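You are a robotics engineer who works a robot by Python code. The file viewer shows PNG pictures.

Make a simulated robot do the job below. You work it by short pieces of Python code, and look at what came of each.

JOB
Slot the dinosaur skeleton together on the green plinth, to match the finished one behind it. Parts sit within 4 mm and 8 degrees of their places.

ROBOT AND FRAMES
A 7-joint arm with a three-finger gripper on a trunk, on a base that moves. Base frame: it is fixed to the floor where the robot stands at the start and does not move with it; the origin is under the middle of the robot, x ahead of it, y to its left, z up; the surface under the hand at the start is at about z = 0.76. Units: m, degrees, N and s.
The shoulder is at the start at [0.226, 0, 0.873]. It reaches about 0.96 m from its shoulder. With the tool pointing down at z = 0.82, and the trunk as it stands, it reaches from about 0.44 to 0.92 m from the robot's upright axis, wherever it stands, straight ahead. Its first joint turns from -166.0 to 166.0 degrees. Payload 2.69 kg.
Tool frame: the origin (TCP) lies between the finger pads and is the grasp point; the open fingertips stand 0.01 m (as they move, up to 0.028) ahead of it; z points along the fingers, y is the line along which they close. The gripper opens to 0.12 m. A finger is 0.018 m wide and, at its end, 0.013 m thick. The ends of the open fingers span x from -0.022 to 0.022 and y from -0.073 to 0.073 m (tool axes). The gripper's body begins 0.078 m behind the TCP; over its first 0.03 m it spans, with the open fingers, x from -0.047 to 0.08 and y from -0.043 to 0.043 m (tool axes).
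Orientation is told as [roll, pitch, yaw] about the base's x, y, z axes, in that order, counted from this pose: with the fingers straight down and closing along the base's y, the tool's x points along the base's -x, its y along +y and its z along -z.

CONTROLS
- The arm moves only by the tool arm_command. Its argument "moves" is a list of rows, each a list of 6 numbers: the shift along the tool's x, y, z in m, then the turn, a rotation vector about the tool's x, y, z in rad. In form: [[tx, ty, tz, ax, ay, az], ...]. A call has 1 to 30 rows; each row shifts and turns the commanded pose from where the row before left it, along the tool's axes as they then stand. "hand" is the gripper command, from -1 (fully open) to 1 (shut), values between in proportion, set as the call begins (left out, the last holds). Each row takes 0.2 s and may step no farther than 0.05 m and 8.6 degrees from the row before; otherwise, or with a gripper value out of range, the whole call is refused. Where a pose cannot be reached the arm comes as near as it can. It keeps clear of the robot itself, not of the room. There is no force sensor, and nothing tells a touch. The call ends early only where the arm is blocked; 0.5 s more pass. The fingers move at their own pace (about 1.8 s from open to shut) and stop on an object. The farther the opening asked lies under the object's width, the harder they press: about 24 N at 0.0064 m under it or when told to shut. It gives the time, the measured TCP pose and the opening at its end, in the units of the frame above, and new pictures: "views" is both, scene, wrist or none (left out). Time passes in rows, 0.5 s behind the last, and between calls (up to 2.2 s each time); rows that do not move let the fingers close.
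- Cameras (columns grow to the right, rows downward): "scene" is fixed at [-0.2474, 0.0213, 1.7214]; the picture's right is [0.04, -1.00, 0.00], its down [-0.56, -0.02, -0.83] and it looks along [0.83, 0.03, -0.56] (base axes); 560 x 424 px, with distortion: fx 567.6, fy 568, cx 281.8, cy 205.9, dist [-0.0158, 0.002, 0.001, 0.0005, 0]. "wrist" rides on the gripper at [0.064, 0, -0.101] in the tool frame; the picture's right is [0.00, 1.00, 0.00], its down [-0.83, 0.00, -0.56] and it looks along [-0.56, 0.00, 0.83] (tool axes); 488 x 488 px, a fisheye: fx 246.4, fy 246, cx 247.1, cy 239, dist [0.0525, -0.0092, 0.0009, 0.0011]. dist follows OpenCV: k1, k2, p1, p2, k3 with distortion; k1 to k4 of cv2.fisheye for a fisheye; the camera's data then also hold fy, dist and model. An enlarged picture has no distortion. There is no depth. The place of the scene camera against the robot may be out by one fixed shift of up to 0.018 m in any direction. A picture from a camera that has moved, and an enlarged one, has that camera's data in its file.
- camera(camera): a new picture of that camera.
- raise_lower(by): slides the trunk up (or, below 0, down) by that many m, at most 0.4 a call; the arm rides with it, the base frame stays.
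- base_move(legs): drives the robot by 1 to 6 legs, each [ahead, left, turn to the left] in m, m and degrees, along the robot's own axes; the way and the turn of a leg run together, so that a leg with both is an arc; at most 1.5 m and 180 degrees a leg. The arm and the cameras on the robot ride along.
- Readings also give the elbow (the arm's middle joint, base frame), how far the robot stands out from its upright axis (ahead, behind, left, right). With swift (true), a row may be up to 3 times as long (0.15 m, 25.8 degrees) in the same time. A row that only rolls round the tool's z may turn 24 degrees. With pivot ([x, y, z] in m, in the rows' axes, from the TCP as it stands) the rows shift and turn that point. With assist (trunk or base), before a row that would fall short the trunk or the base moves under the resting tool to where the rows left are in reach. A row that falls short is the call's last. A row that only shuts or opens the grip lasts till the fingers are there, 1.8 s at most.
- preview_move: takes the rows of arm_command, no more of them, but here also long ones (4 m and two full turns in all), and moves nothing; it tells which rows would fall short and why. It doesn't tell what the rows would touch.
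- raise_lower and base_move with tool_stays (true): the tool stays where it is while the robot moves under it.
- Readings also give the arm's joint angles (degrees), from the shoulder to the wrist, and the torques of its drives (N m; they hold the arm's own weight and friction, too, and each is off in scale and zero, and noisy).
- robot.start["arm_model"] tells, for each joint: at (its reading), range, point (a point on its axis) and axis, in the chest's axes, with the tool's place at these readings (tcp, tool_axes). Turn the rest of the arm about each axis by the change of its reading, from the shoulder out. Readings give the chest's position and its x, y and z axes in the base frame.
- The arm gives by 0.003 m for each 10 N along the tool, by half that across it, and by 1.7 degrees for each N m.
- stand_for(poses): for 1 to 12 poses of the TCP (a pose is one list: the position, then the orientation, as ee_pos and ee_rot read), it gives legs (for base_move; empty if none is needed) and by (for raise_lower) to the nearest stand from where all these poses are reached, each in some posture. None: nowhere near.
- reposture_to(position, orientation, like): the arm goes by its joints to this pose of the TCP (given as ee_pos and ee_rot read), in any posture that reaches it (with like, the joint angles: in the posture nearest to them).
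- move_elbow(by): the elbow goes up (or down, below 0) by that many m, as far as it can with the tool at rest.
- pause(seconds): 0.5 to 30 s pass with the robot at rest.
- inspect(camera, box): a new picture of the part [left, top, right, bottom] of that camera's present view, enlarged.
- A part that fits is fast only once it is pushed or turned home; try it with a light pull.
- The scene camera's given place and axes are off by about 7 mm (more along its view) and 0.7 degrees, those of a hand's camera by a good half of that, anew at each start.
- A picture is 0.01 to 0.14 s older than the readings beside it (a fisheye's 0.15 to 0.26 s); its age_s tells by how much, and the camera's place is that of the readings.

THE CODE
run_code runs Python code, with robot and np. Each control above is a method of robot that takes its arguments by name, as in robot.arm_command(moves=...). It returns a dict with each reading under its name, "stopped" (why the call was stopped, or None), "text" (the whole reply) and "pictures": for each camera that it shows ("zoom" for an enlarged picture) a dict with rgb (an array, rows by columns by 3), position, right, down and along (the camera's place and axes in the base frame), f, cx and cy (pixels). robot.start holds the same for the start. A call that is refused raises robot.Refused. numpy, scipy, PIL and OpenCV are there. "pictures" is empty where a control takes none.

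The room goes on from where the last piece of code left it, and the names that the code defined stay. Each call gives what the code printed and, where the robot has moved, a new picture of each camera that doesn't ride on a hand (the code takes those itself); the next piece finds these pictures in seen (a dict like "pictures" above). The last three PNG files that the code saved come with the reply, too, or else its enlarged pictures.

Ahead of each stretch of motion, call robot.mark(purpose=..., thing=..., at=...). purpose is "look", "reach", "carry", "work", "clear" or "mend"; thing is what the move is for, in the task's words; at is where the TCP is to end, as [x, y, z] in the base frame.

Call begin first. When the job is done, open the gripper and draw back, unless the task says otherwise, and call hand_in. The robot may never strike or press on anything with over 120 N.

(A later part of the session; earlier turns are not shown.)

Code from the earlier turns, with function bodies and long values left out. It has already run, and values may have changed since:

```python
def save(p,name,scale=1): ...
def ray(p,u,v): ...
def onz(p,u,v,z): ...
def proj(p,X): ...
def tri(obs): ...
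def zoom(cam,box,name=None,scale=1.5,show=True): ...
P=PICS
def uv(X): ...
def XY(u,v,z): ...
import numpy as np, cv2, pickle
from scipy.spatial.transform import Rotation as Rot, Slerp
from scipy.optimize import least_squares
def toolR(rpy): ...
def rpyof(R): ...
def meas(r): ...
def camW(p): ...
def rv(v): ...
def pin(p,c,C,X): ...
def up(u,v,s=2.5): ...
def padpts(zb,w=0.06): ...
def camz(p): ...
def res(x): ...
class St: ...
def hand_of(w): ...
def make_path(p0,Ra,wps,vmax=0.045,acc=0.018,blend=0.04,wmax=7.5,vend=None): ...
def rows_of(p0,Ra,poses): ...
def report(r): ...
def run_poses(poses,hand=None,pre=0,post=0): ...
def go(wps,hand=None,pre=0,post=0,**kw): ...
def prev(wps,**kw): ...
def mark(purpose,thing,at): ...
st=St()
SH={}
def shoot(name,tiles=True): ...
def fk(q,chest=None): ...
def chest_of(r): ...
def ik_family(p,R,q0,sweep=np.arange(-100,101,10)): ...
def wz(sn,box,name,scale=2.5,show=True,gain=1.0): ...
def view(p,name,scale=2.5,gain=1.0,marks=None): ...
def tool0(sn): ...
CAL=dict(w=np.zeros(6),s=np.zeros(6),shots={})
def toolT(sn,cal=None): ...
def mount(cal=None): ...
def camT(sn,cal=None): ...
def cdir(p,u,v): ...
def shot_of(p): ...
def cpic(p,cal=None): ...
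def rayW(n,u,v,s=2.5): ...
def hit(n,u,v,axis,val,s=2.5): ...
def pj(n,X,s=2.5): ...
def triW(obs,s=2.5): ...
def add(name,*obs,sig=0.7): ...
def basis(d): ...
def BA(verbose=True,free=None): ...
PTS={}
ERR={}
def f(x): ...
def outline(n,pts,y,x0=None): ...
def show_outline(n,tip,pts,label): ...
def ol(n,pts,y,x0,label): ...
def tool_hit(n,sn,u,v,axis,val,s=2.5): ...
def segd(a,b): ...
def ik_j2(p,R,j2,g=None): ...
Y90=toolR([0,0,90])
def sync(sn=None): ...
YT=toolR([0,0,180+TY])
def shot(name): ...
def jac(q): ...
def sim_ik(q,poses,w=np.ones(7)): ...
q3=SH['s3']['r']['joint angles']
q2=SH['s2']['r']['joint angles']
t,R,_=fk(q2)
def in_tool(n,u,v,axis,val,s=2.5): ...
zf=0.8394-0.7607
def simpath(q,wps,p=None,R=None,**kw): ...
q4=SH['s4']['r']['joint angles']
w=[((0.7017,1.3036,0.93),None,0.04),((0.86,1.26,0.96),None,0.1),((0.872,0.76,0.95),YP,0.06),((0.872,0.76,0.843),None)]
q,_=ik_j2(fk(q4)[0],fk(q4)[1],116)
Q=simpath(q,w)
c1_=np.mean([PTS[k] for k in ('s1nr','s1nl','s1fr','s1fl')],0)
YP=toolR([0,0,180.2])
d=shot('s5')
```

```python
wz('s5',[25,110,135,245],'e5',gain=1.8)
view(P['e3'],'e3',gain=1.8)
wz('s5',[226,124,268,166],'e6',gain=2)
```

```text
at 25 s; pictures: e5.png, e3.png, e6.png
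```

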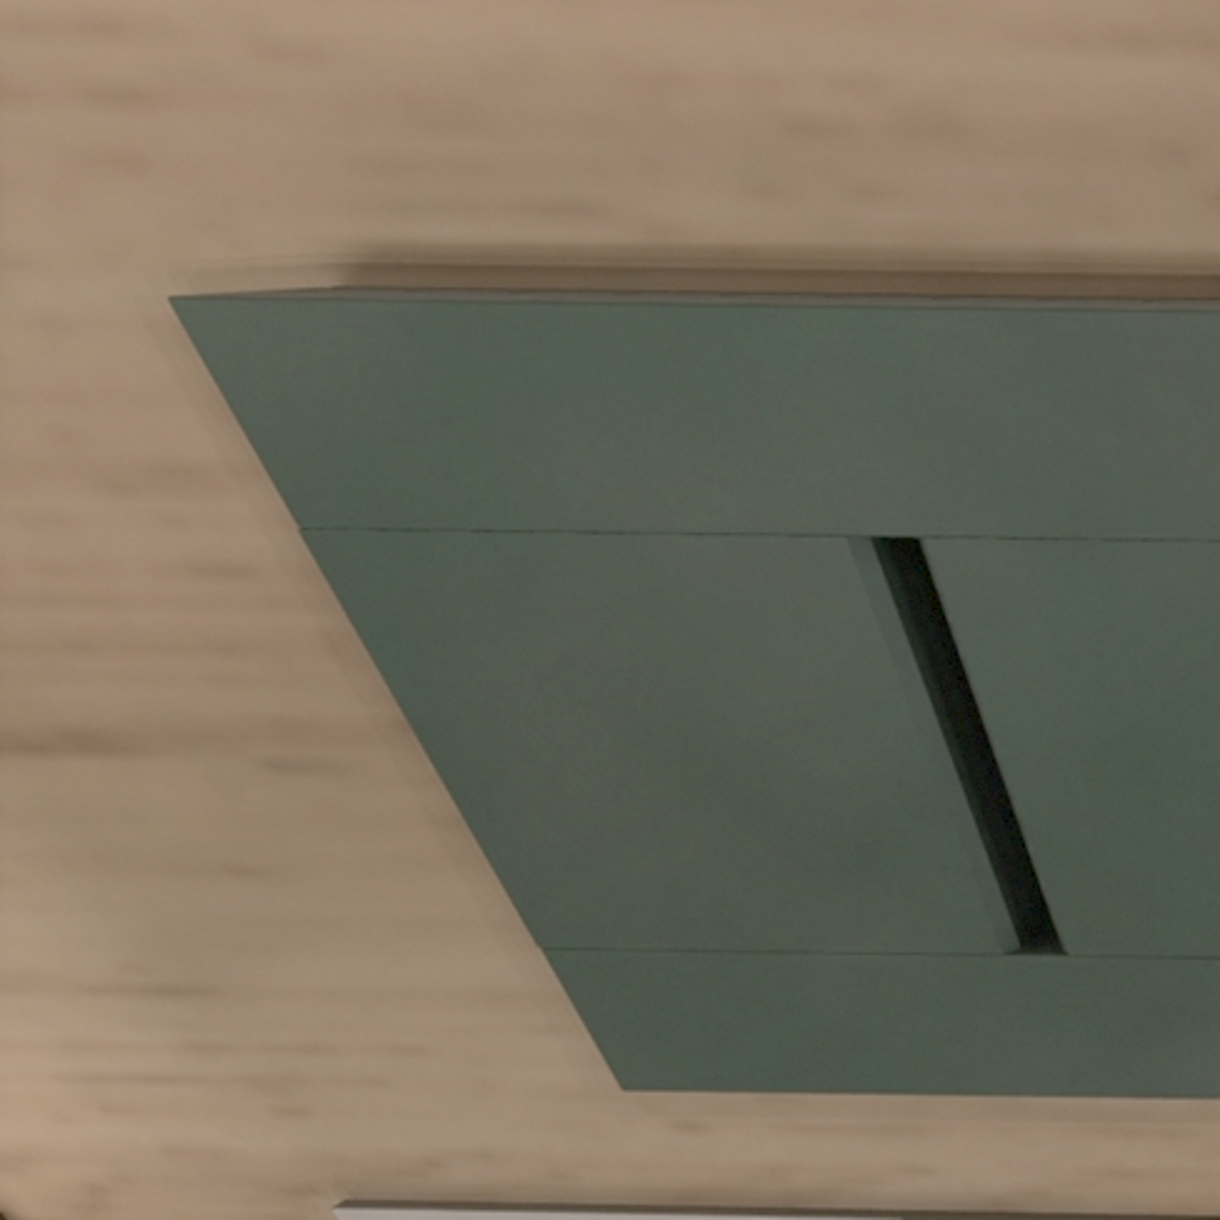

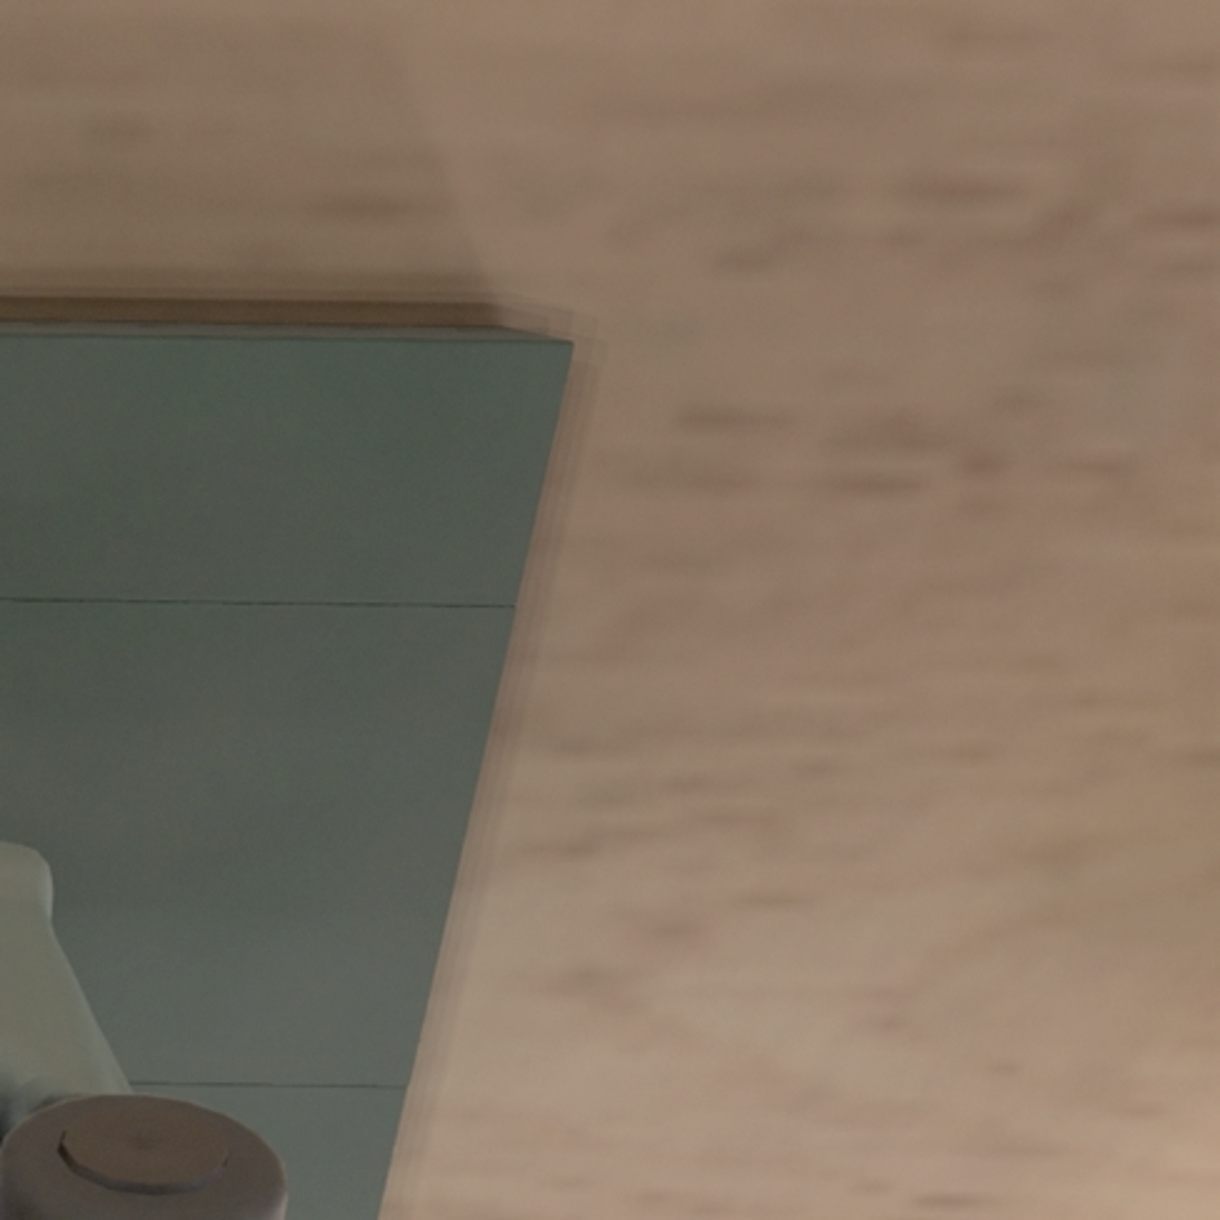

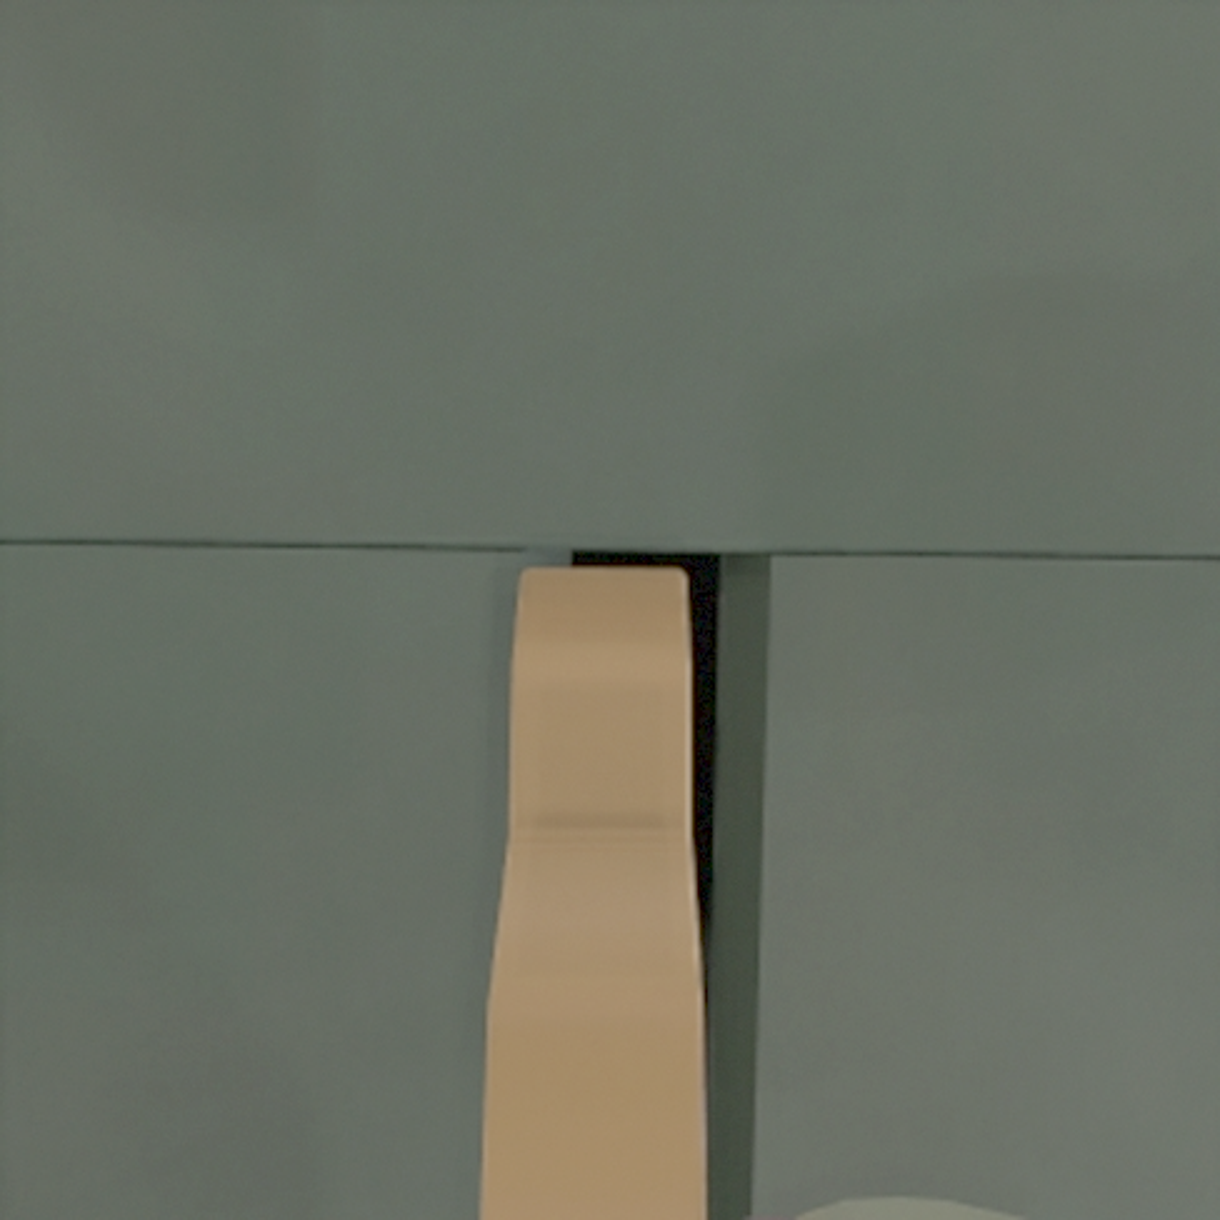

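```python
add('gBLt',('e5',168,297),('a1',1149,895)); add('gFLt',('e5',623,1090)); add('gBRt',('e3',574,342)); add('gFRt',('e1',1139,965))
add('s2fl',('e5',846,536),('a1',934,828),sig=1); add('s2fr',('e5',920,538),('a1',905,828),sig=1); add('s2nl',('e5',1003,953),('a1',891,650),sig=1); add('s2nr',('e5',1068,954),('a1',862,650),sig=1)
add('s1fl',('e6',522,549),sig=1.5); add('s1fr',('e6',771,553),sig=1.5)
add('cardfoot',('e5',333,1207),('c7',453,995),('c3',1083,140),sig=1)
BA(verbose=False)
for k in ['gFLt','gFRt','gBRt','gBLt','s1nr','s1nl','s1fr','s1fl','s2nr','s2nl','s2fr','s2fl','cardfoot']: print(k,PTS[k],ERR[k].round(1))
for s in CAL['shots']: print(s,(CAL['shots'][s][:3]*1000).round(2),np.degrees(CAL['shots'][s][3:]).round(2))
t,R=toolT('s5'); print('tool',t,rpyof(R))
zf=0.8394-0.7607
fa,fb=in_tool('e6',521,567,2,zf),in_tool('e6',688,567,2,zf); print('foot tool',fa,fb,'world',t+R@fa,t+R@fb)
print('horn',in_tool('e1',528,897,2,zf-0.0855),in_tool('e1',623,897,2,zf-0.0855),in_tool('e1',535,1174,2,zf-0.0855),in_tool('e1',621,1174,2,zf-0.0855))
print('slot',[hit('e6',u,551,2,PTS['s1fl'][2]) for u in (522,571,720,771)])
X,e=triW([('e6',688,567),('e4',657,458,2)]); print('tri far foot',X,e,R.T@(X-t))
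print('near foot',hit('e4',502,543,1,X[1],2),hit('e4',537,526,1,X[1],2),hit('e4',625,473,1,X[1],2),hit('e4',657,458,1,X[1],2))
```

```text
BA n 58 obs 161 rms 0.56 zt 0.7572 +- 0.0011
 mount [0.38 1.27 3.98] [ 0.18 -0.06  0.14] sd [0.44 0.41 0.79] [0.07 0.08 0.08]
 scene [  3.9   9.3 -11.3] [ 0.43 -0.48  0.47]
gFLt [0.816  0.9663 0.7785] 0.7
gFRt [0.8169 0.6867 0.7785] 1.0
gBRt [0.9264 0.687  0.7783] 0.5
gBLt [0.9256 0.9666 0.7786] 0.9
s1nr [0.8429 0.7544 0.7782] 0.7
s1nl [0.842  0.7641 0.7788] 0.4
s1fr [0.9008 0.7547 0.7785] 1.1
s1fl [0.9008 0.7646 0.7785] 1.0
s2nr [0.8416 0.8871 0.7783] 0.1
s2nl [0.8417 0.8966 0.7787] 0.1
s2fr [0.9004 0.8869 0.7793] 0.3
s2fl [0.9005 0.8966 0.7789] 0.2
cardfoot [0.7767 1.0549 0.759 ] 0.5
s0 [-0.24 -0.13 -0.67] [-0.15  0.04  0.04]
s1 [ 0.24 -0.03  0.07] [ 0.   -0.1   0.09]
s2 [-0.08  0.19  0.88] [-0.03 -0.    0.22]
s3 [ 0.05 -0.32 -0.09] [-0.11  0.03 -0.44]
s5 [-0.15  0.19 -0.5 ] [0.   0.02 0.06]
tool [0.8748 0.7605 0.8743] [  -0.3695    0.1403 -179.0776]
foot tool [ 0.0285 -0.0027  0.0787] [0.0285 0.0034 0.0787] world [0.9035 0.7642 0.7957] [0.9036 0.7581 0.7956]
horn [ 0.0109 -0.0028 -0.0068] [ 0.0109  0.003  -0.0068] [-0.0109 -0.0028 -0.0068] [-0.0109  0.0031 -0.0068]
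slot [array([0.9007, 0.7646, 0.7785]), array([0.9007, 0.7627, 0.7785]), array([0.9008, 0.7567, 0.7785]), array([0.9008, 0.7547, 0.7785])]
tri far foot [0.9033 0.7579 0.7936] [0.0002018545213312507, 0.00020185452133119158] [0.0282 0.0036 0.0807]
near foot [0.8466 0.7579 0.7944] [0.8593 0.7579 0.7935] [0.8916 0.7579 0.7944] [0.9036 0.7579 0.7934]
at 25 s; pictures: none, as the robot has not moved
```

```python
print('model horn',hit('n1',848,662,1,0.3531),hit('n2',807,783,1,0.2211))
CH0=2   # first log entry of the present chain
def refit(show=False,skip=()):
    L=[(i,e) for i,e in enumerate(st.log) if i>=CH0 and i not in skip and not e[2].get('contact')]
    def f(x):
        o=[]
        for i,(p,R,r) in L:
            t,Rm=meas(r); o+=list((rv(x[3:])@(p-st.p)+st.p+x[:3]-t)/0.0007)+list(Rot.from_matrix(rv(x[3:])@R@Rm.T).as_rotvec()/0.006)
        return np.array(o)
    s=least_squares(f,np.zeros(6),x_scale=0.001); x=s.x; p0=st.p.copy()
    st.log=[((rv(x[3:])@(p-p0)+p0+x[:3],rv(x[3:])@R,r) if i>=CH0 else (p,R,r)) for i,(p,R,r) in enumerate(st.log)]
    st.p=p0+x[:3]; st.R=rv(x[3:])@st.R
    if show: print('refit',(x[:3]*1000).round(2),np.degrees(x[3:]).round(2)); print((-s.fun.reshape(-1,6)*[0.7,0.7,0.7,0.34,0.34,0.34]).round(2)[-12:])
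refit(True)
def corrected(sn,pt_tool,pt_world,Rdes):
    """commanded pose that takes the tool point from where it is seen in shot sn to pt_world"""
    t,R=toolT(sn); pc,Rc=SH[sn]['cmd']
    Rn=Rdes@R.T@st.R; tdes=np.array(pt_world)-Rdes@np.array(pt_tool)
    return st.p+(tdes-t),Rn
PY=0.17; YP=toolR([0,0,180+PY])
SL1=np.array([0.8713,0.7596,0.7785]); SL2=np.array([0.8710,0.8917,0.7785])
foot=np.array([0,0.00035,0.080])
p,R=corrected('s5',foot,SL1+[0,0,0.003],YP); print(p,rpyof(R))
r=go([((p[0],p[1],p[2]+0.004),R,0.004),(p,R)],acc=0.006)
d=shot('s6')
wz('s6',[226,124,268,166],'g1',gain=2)
wz('s6',[190,110,310,270],'g2',gain=1.8,show=False)
zoom('scene',[300,185,350,223],'g3',2)
```

```text
model horn [0.7482 0.3531 0.851 ] [0.7493 0.2211 0.8508]
refit [ 3.13  0.5  -0.55] [ 0.06 -0.29  0.3 ]
[[-0.08  0.4   0.03  0.24 -0.01 -0.1 ]
 [-0.02 -0.09 -0.27 -0.06  0.09 -0.1 ]
 [ 0.1  -0.31  0.25  0.34  0.09  0.2 ]]
[0.8712 0.7598 0.8617] [  0.3112   0.1489 179.7502]
t 25.8 meas [0.8713 0.7593 0.8611] [ -0.1  -0.2 179.9] | cmd [0.8712 0.7598 0.8617] [  0.31   0.15 179.75] | grip 0.0061 stopped None
   q [-18.5, 105.7, 96.6, 83.6, 73.4, 85.5, -65.1] elbow [0.688 1.073 1.115] trunk [-0.599, 0.014] tau [-0.94, 18.72, -10.57, -3.24, 0.15, -0.09, 0.01]
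   EXTRA {"joints allow a turn about the tool's z of": [240.0, -110.0]}
at 26 s; pictures: scene, g1.png, g3.png
```

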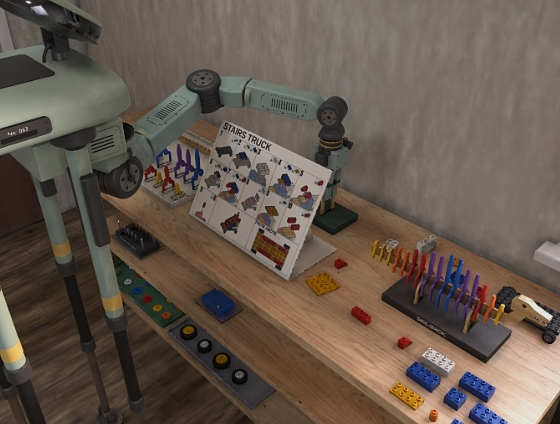

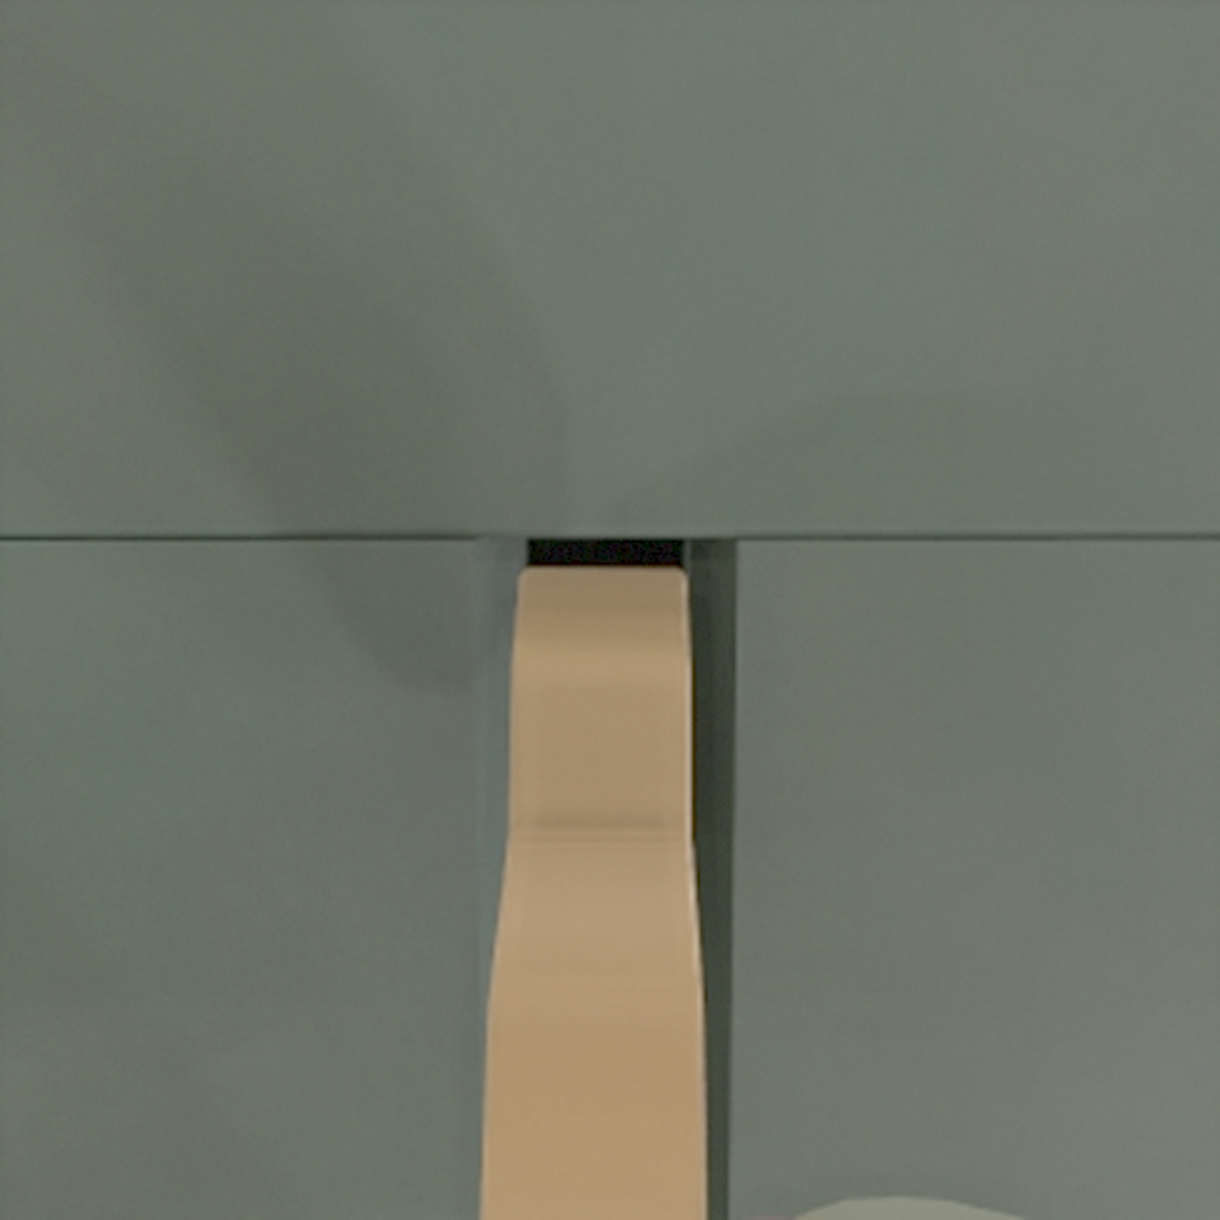

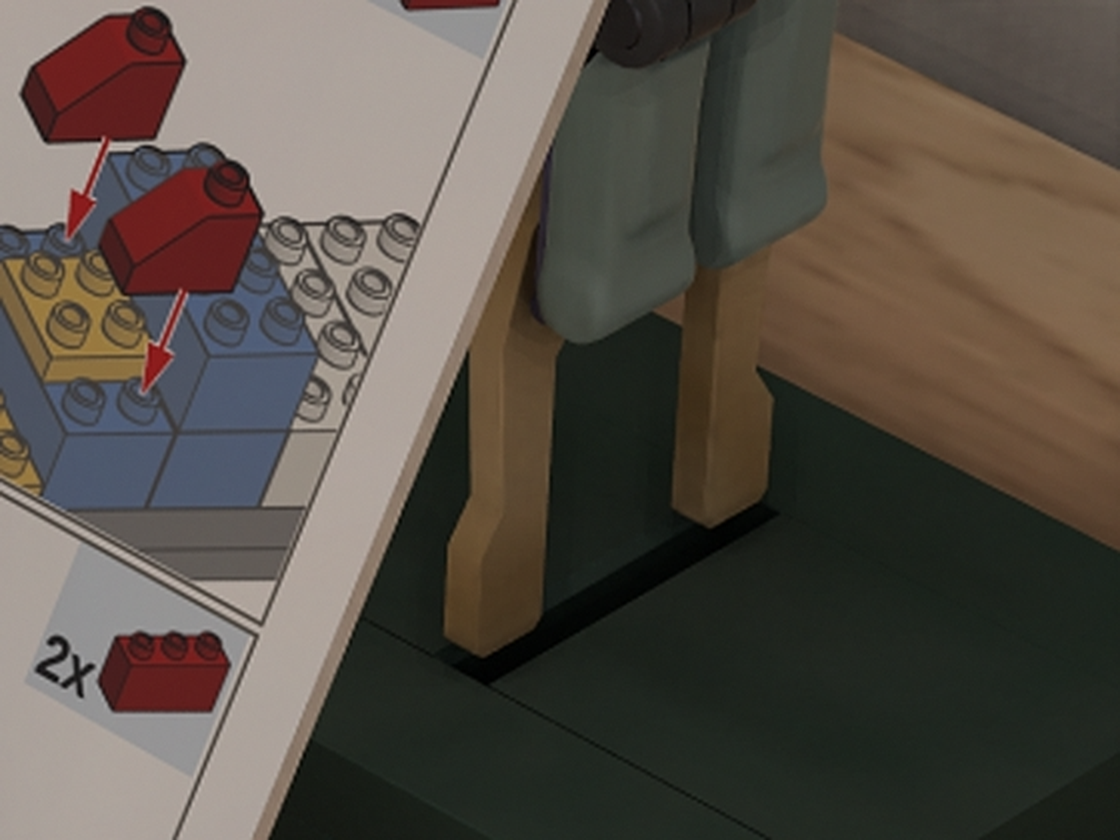

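```python
t,R=toolT('s6'); fa=in_tool('g1',604,567,2,0.080); F=t+R@fa
S=hit('g1',606,538,2,0.7785); print('foot',F,'slot end',S,'gap',S[0]-F[0],'dy',S[1]-F[1])
print('scene near foot',hit('g3',483,660,1,0.7566,2),'slot near',hit('g3',489,684,2,0.7785,2),'far',hit('g3',779,513,2,0.7785,2))
dx=float(np.clip((S[0]-F[0])-0.0008,-0.0005,0.0005))
p=st.p+[dx,0,0]
r=go([((p[0],p[1],0.8425),None)],acc=0.004,vmax=0.006)
st.log[-1][2]['contact']=True
d=shot('s7')
wz('s7',[190,110,310,270],'g2',gain=1.8)
zoom('scene',[300,185,350,223],'g4',2)
```

```text
foot [0.8991 0.7596 0.7813] slot end [0.8996 0.7595 0.7785] gap 0.0004505771610450182 dy -6.386878308095589e-05
scene near foot [0.8434 0.7566 0.7805] slot near [0.8421 0.7542 0.7785] far [0.9002 0.7548 0.7785]
t 27.0 meas [0.87   0.7588 0.8463] [  0.2  -0.1 180. ] | cmd [0.8709 0.7598 0.8425] [  0.31   0.15 179.75] | grip 0.0061 stopped None
   q [-18.6, 104.5, 97.6, 84.2, 74.5, 84.0, -65.5] elbow [0.691 1.072 1.109] trunk [-0.599, 0.014] tau [0.03, 16.41, -8.1, -3.46, 0.53, -0.12, 0.03]
   EXTRA {"joints allow a turn about the tool's z of": [230.0, -110.0]}
at 27 s; pictures: scene, g2.png, g4.png
```

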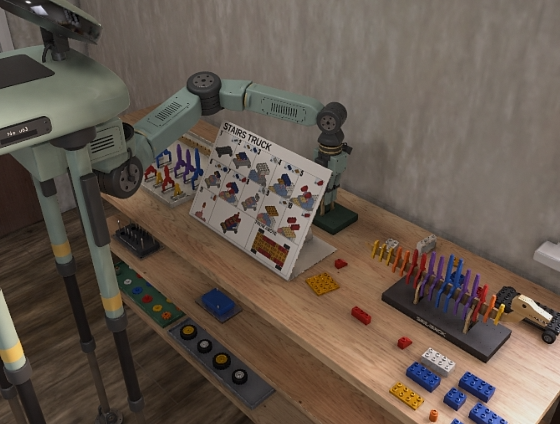

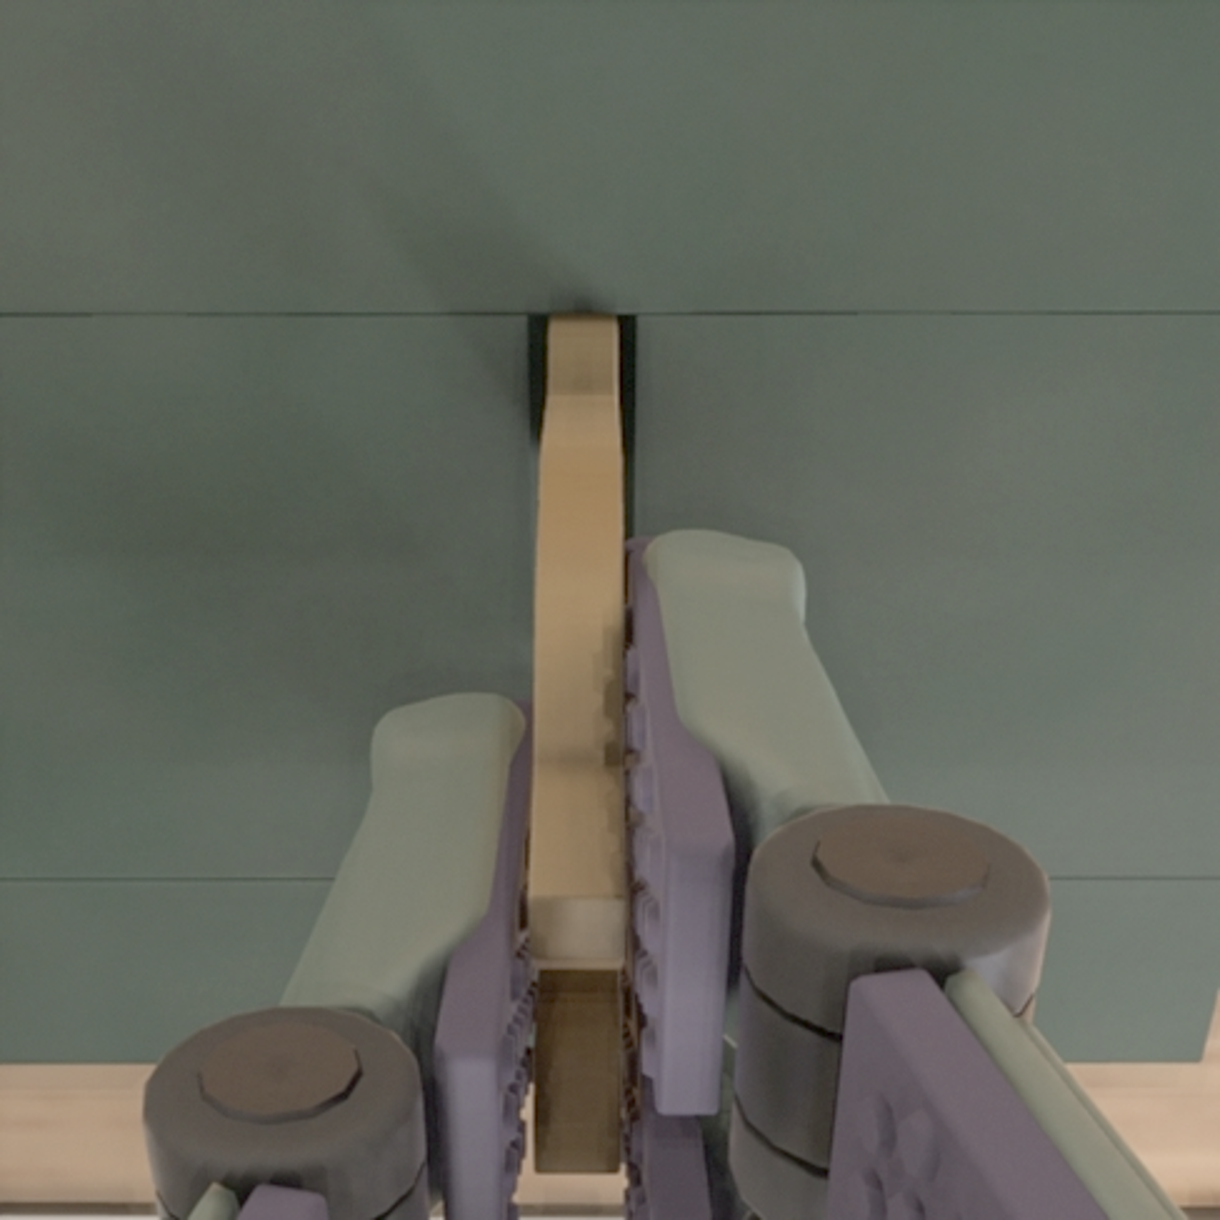

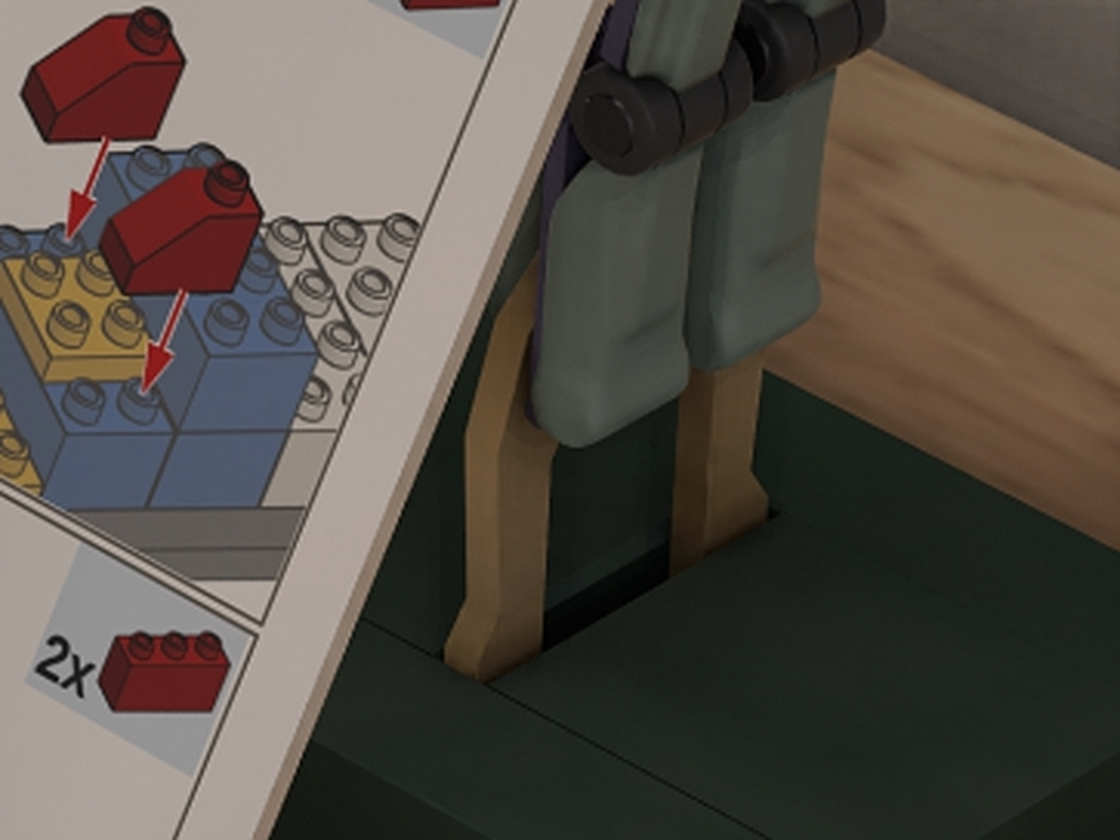

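```python
zoom('scene',[446,305,490,338],'g5',2,show=False); view(P['g5'],'g5',2,1.6)
zoom('scene',[312,200,340,221],'g6',2,show=False); view(P['g6'],'g6',2,1.8)
def wrench(r,r0):
    dt=np.array(r['joint torques'])-np.array(r0['joint torques']); q=r['joint angles']; J=jac(q)
    return np.linalg.lstsq(J[:3].T,-dt,rcond=None)[0]
print(wrench(SH['s7']['r'],SH['s6']['r']))
```

```text
[-2.0974  1.702   6.7032]
at 27 s; pictures: g5.png, g6.png
```

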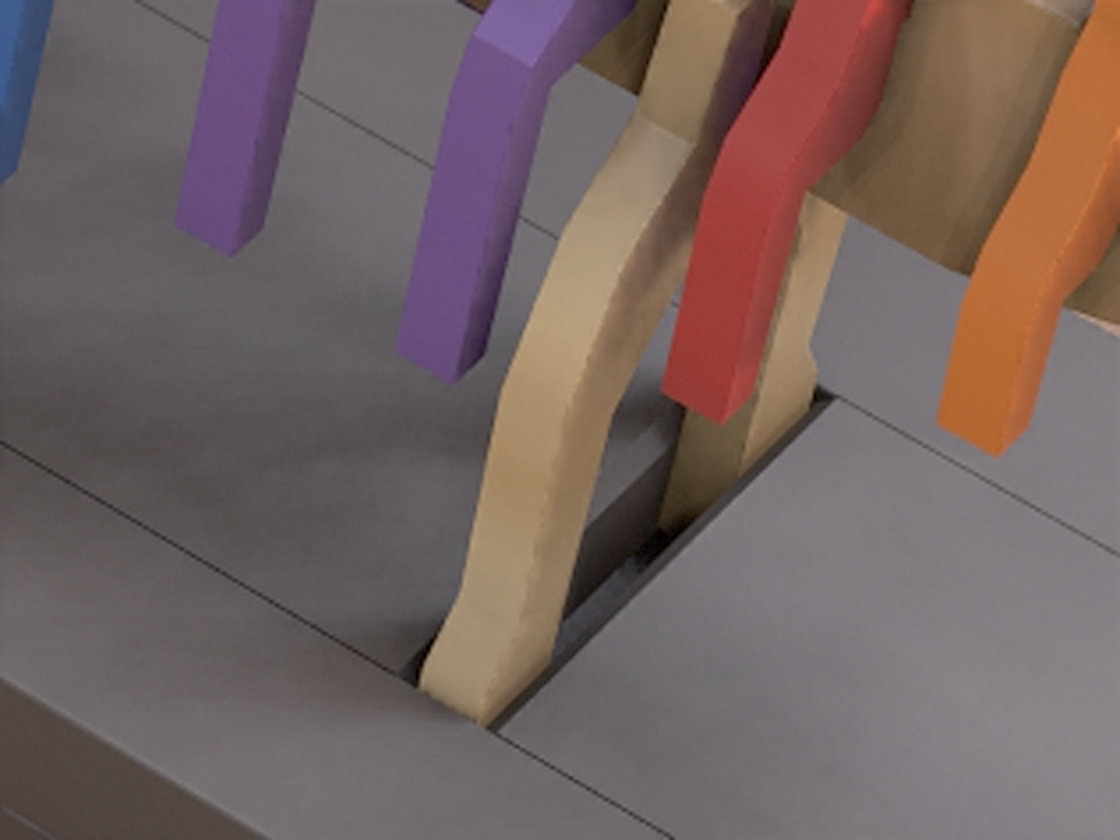

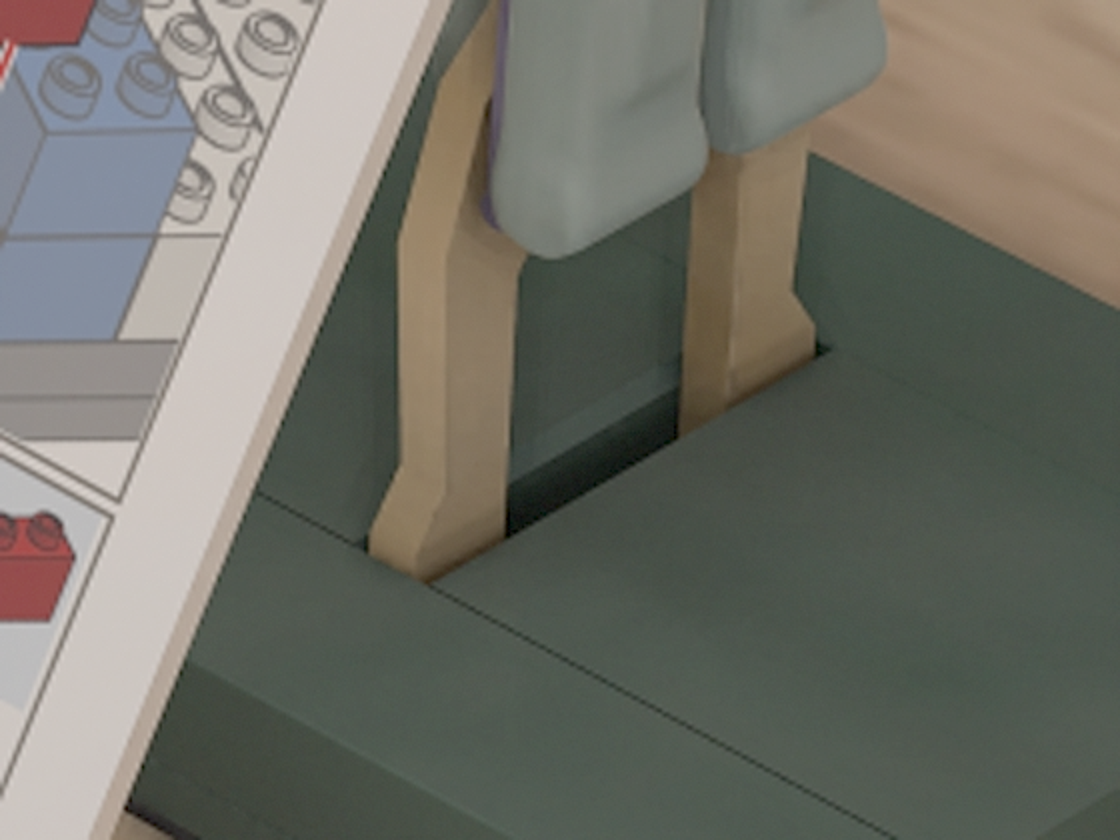

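```python
e=hit('g5',420,688,2,0.778,2); print('model',hit('g5',425,660,1,e[1],2)-e,hit('g5',462,597,1,e[1],2)-e)
e=hit('g6',369,553,2,0.7785,2); print('mine',hit('g6',369,533,1,e[1],2)-e,hit('g6',401,467,1,e[1],2)-e)
L2=0.5*(PTS['f4']+PTS['f6']); print(L2)
w=[((st.p[0],st.p[1],0.92),None,0.04),((0.86,1.13,0.97),None,0.12),((L2[0],L2[1],0.96),YT,0.05),((L2[0],L2[1],0.905),None)]
Q=simpath(st.r['joint angles'],w)
```

```text
model [-0.0004  0.      0.0037] [0.0042 0.     0.0082]
mine [-0.0001  0.      0.0024] [0.0041 0.     0.0081]
[0.6158 1.4008 0.8643]
n 21 end q [-111.  100.   80.  105.   78.   97.    2.] j2 range 100.0 112.0 j6 max 100.0 card min 0.086 at 0
at 27 s; pictures: none, as the robot has not moved
```

```python
mark('clear','first leg pair',(st.p[0],st.p[1],0.90))
r=go([(st.p+[0,0,0.003],None)],hand=hand_of(0.022),pre=1); st.log[-1][2]['contact']=True
mark('reach','second leg pair',(L2[0],L2[1],0.8405))
w=[((st.p[0],st.p[1],0.92),None,0.04),((0.86,1.13,0.97),None,0.12),((L2[0],L2[1],0.96),YT,0.05),((L2[0],L2[1],0.8405),None)]
r=go(w); refit(True)
d=shot('s8'); save(d['full'],'w.png',2)
wz('s8',[190,110,310,270],'h1',gain=1.3)
zoom('scene',[290,175,350,220],'h2',2)
```

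```text
t 28.2 meas [0.8705 0.7593 0.846 ] [  0.1   0.  180. ] | cmd [0.8709 0.7598 0.8455] [  0.31   0.15 179.75] | grip 0.0219 stopped None
   q [-18.6, 104.7, 97.6, 84.2, 74.5, 84.0, -65.4] elbow [0.689 1.073 1.112] trunk [-0.599, 0.014] tau [-0.59, 19.2, -10.79, -3.78, 0.01, 0.04, 0.09]
   EXTRA {"joints allow a turn about the tool's z of": [230.0, -110.0]}
t 33.1 meas [0.6169 1.4011 0.8415] [  -0.3   -0.1 -179.5] | cmd [0.6158 1.4008 0.8405] [   0.     0.  -179.4] | grip 0.0219 stopped None
   q [-111.3, 95.5, 85.6, 107.5, 83.6, 92.6, 1.4] elbow [0.258 1.355 1.058] trunk [-0.599, 0.014] tau [-0.83, 15.42, -11.29, -1.35, 0.05, -0.05, 0.02]
   EXTRA {"joints allow a turn about the tool's z of": [170.0, -170.0]}
refit [0.43 0.07 0.57] [ 0.06  0.08 -0.04]
[[-0.44  0.39 -0.32  0.19 -0.09 -0.06]
 [-0.38 -0.1  -0.62 -0.11  0.   -0.06]
 [ 0.1  -0.16  0.68  0.28  0.01  0.24]
 [ 0.09 -0.34 -0.16  0.35  0.26  0.19]
 [ 0.62  0.21  0.43  0.24  0.02 -0.06]]
at 33 s; pictures: scene, w.png, h1.png, h2.png
```

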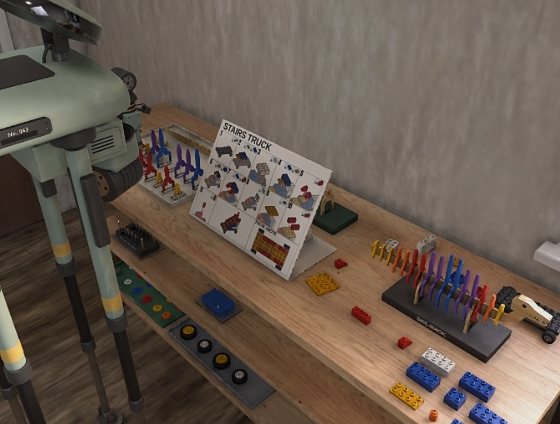

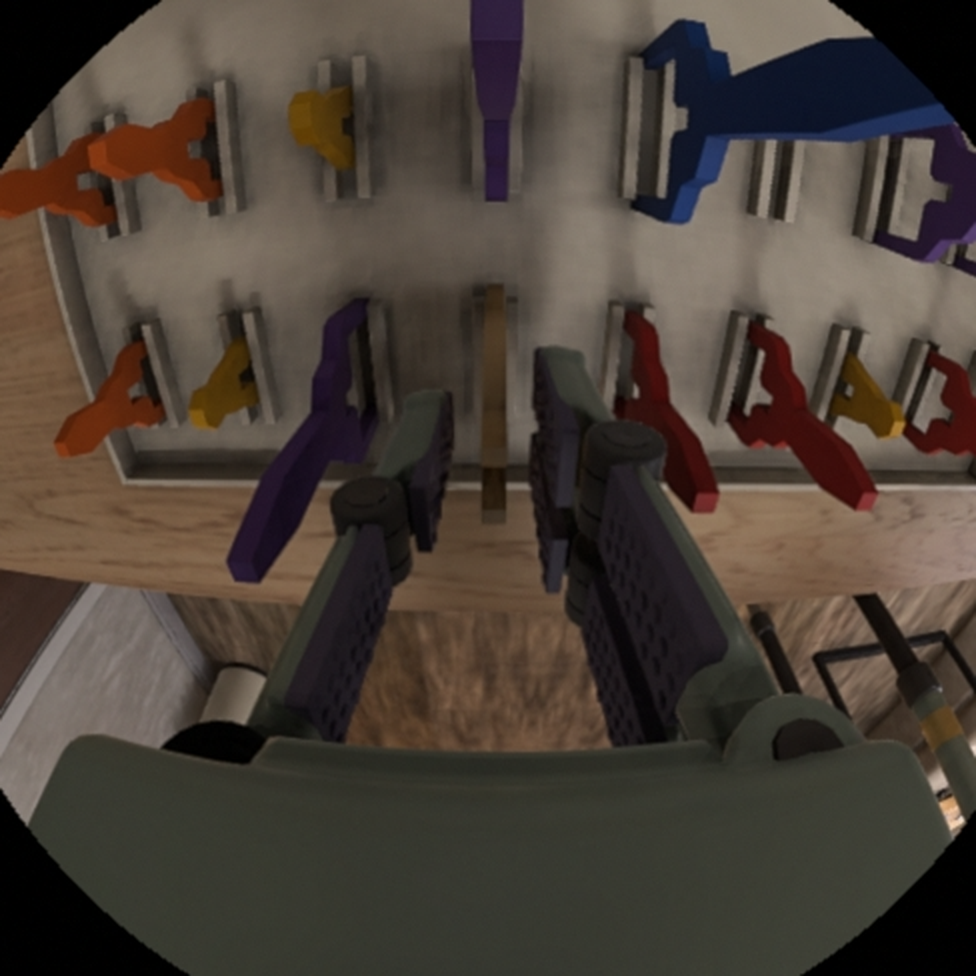

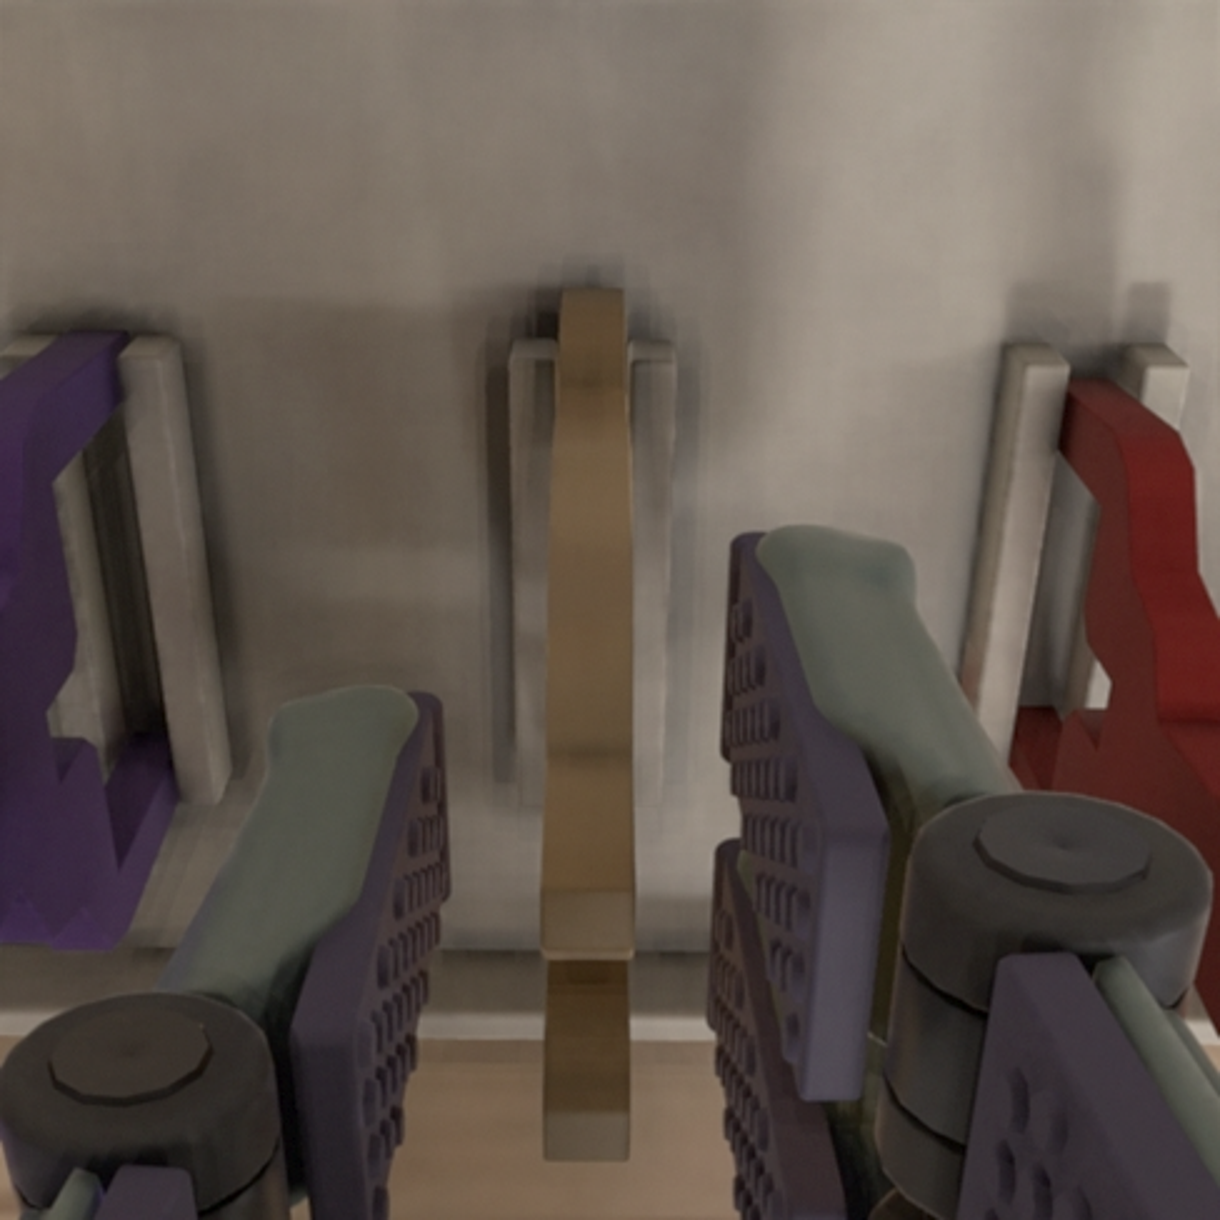

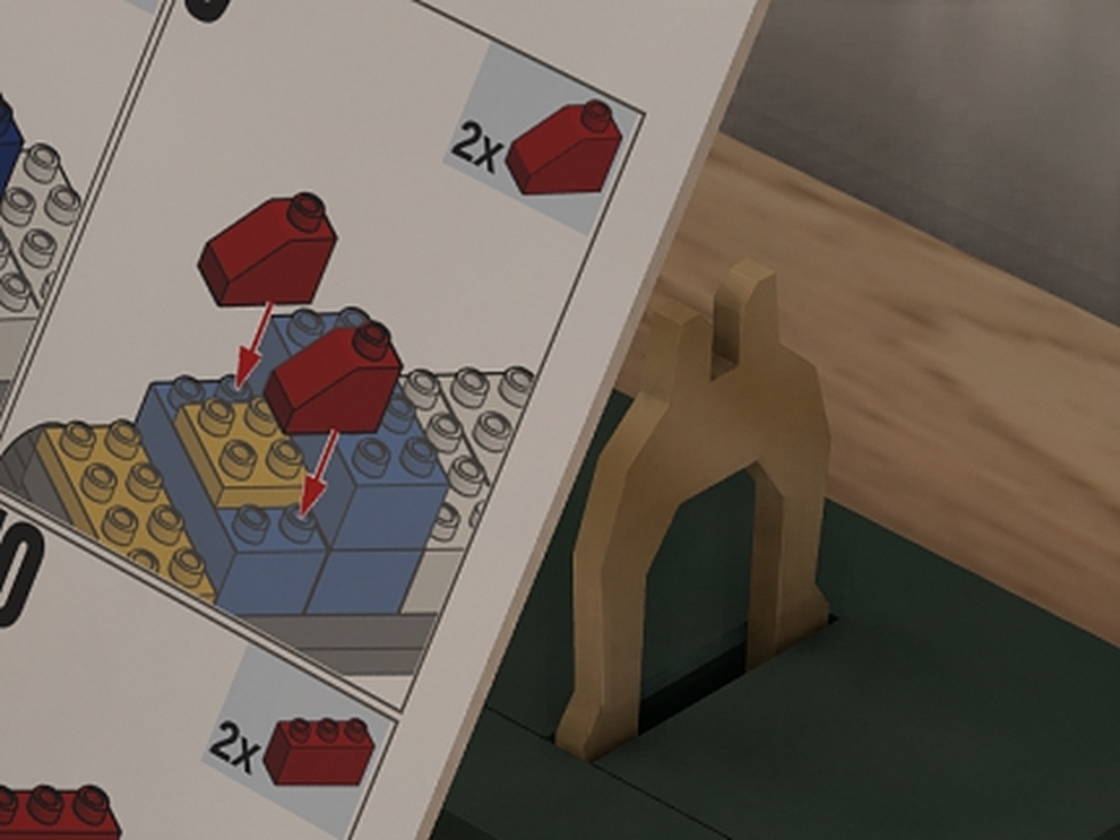

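```python
print('horn',in_tool('h1',542,890,2,zf-0.0845),in_tool('h1',635,890,2,zf-0.0845),in_tool('h1',545,1160,2,zf-0.0845),in_tool('h1',629,1160,2,zf-0.0845))
w=[((st.p[0],st.p[1],0.925),None,0.05),((0.80,1.39,0.99),None,0.08),((0.87,1.15,0.99),YP,0.1),((SL2[0],SL2[1],0.95),YP,0.05),((SL2[0],SL2[1],0.845),None)]
Q=simpath(st.r['joint angles'],w)
t,R,_=fk(st.r['joint angles'])
for j2 in (100,105,110):
    q,_=ik_j2(t,R,j2); print(fk(q)[2][3]); Q=simpath(q,w)
```

```text
horn [ 0.0108 -0.0019 -0.0058] [ 0.0108  0.0038 -0.0058] [-0.0105 -0.0021 -0.0058] [-0.0105  0.0037 -0.0058]
n 21 end q [-37. 104.  94.  95.  77.  85. -58.] j2 range 96.0 111.0 j6 max 102.0 card min 0.074 at 20
[0.259  1.3491 1.0858]
n 21 end q [-37. 107.  98.  95.  73.  81. -57.] j2 range 101.0 115.0 j6 max 99.0 card min 0.084 at 20
[0.2614 1.3433 1.1143]
n 21 end q [-36. 111. 102.  95.  69.  77. -56.] j2 range 106.0 119.0 j6 max 96.0 card min 0.094 at 20
[0.2665 1.3358 1.1421]
n 21 end q [-35. 115. 105.  95.  65.  74. -55.] j2 range 111.0 122.0 j6 max 93.0 card min 0.102 at 20
at 33 s; pictures: none, as the robot has not moved
```

```python
mark('carry','second leg pair',(SL2[0],SL2[1],0.846))
r=robot.move_elbow(by=0.055); report(r)
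w=[((st.p[0],st.p[1],0.925),None,0.05),((0.80,1.39,0.99),None,0.08),((0.87,1.15,0.99),YP,0.1),((SL2[0],SL2[1],0.95),YP,0.05),((SL2[0],SL2[1],0.7785+0.081+0.005),None)]
r=go(w,hand=1.0,pre=1); refit(True)
d=shot('s9'); save(d['full'],'w.png',2)
wz('s9',[226,124,268,166],'g1',gain=2)
wz('s9',[190,110,310,270],'g2',gain=1.8)
```

```text
t 33.9 meas [0.6171 1.401  0.8413] [  -0.3   -0.2 -179.5] | cmd [0.6162 1.4009 0.8411] [  -0.06   -0.08 -179.44] | grip 0.0219 stopped None
   q [-111.5, 103.3, 91.6, 107.5, 78.0, 84.7, 2.7] elbow [0.262 1.345 1.104] trunk [-0.599, 0.014] tau [-0.69, 14.99, -11.03, -3.0, 0.03, 0.06, 0.07]
t 39.1 meas [0.8686 0.8928 0.8643] [  -0.3   -0.2 -179.5] | cmd [0.871  0.8917 0.8645] [   0.      0.   -179.83] | grip 0.0059 stopped None
   q [-37.2, 106.4, 93.6, 94.3, 73.8, 85.6, -57.9] elbow [0.648 1.177 1.118] trunk [-0.599, 0.014] tau [-0.9, 16.99, -11.22, -3.13, 0.12, -0.09, 0.04]
   EXTRA {"joints allow a turn about the tool's z of": [230.0, -120.0]}
refit [-0.47  0.14 -0.07] [ 0.01  0.01 -0.02]
[[-0.13  0.18 -0.33  0.18 -0.1  -0.03]
 [-0.07 -0.31 -0.63 -0.12 -0.01 -0.03]
 [ 0.63 -0.29  0.77  0.28 -0.01  0.26]
 [ 0.62 -0.48 -0.07  0.35  0.25  0.21]
 [ 0.89 -0.04  0.39  0.23  0.01 -0.03]
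 [-1.94  0.94 -0.13  0.29  0.19  0.35]]
at 39 s; pictures: scene, w.png, g1.png, g2.png
```

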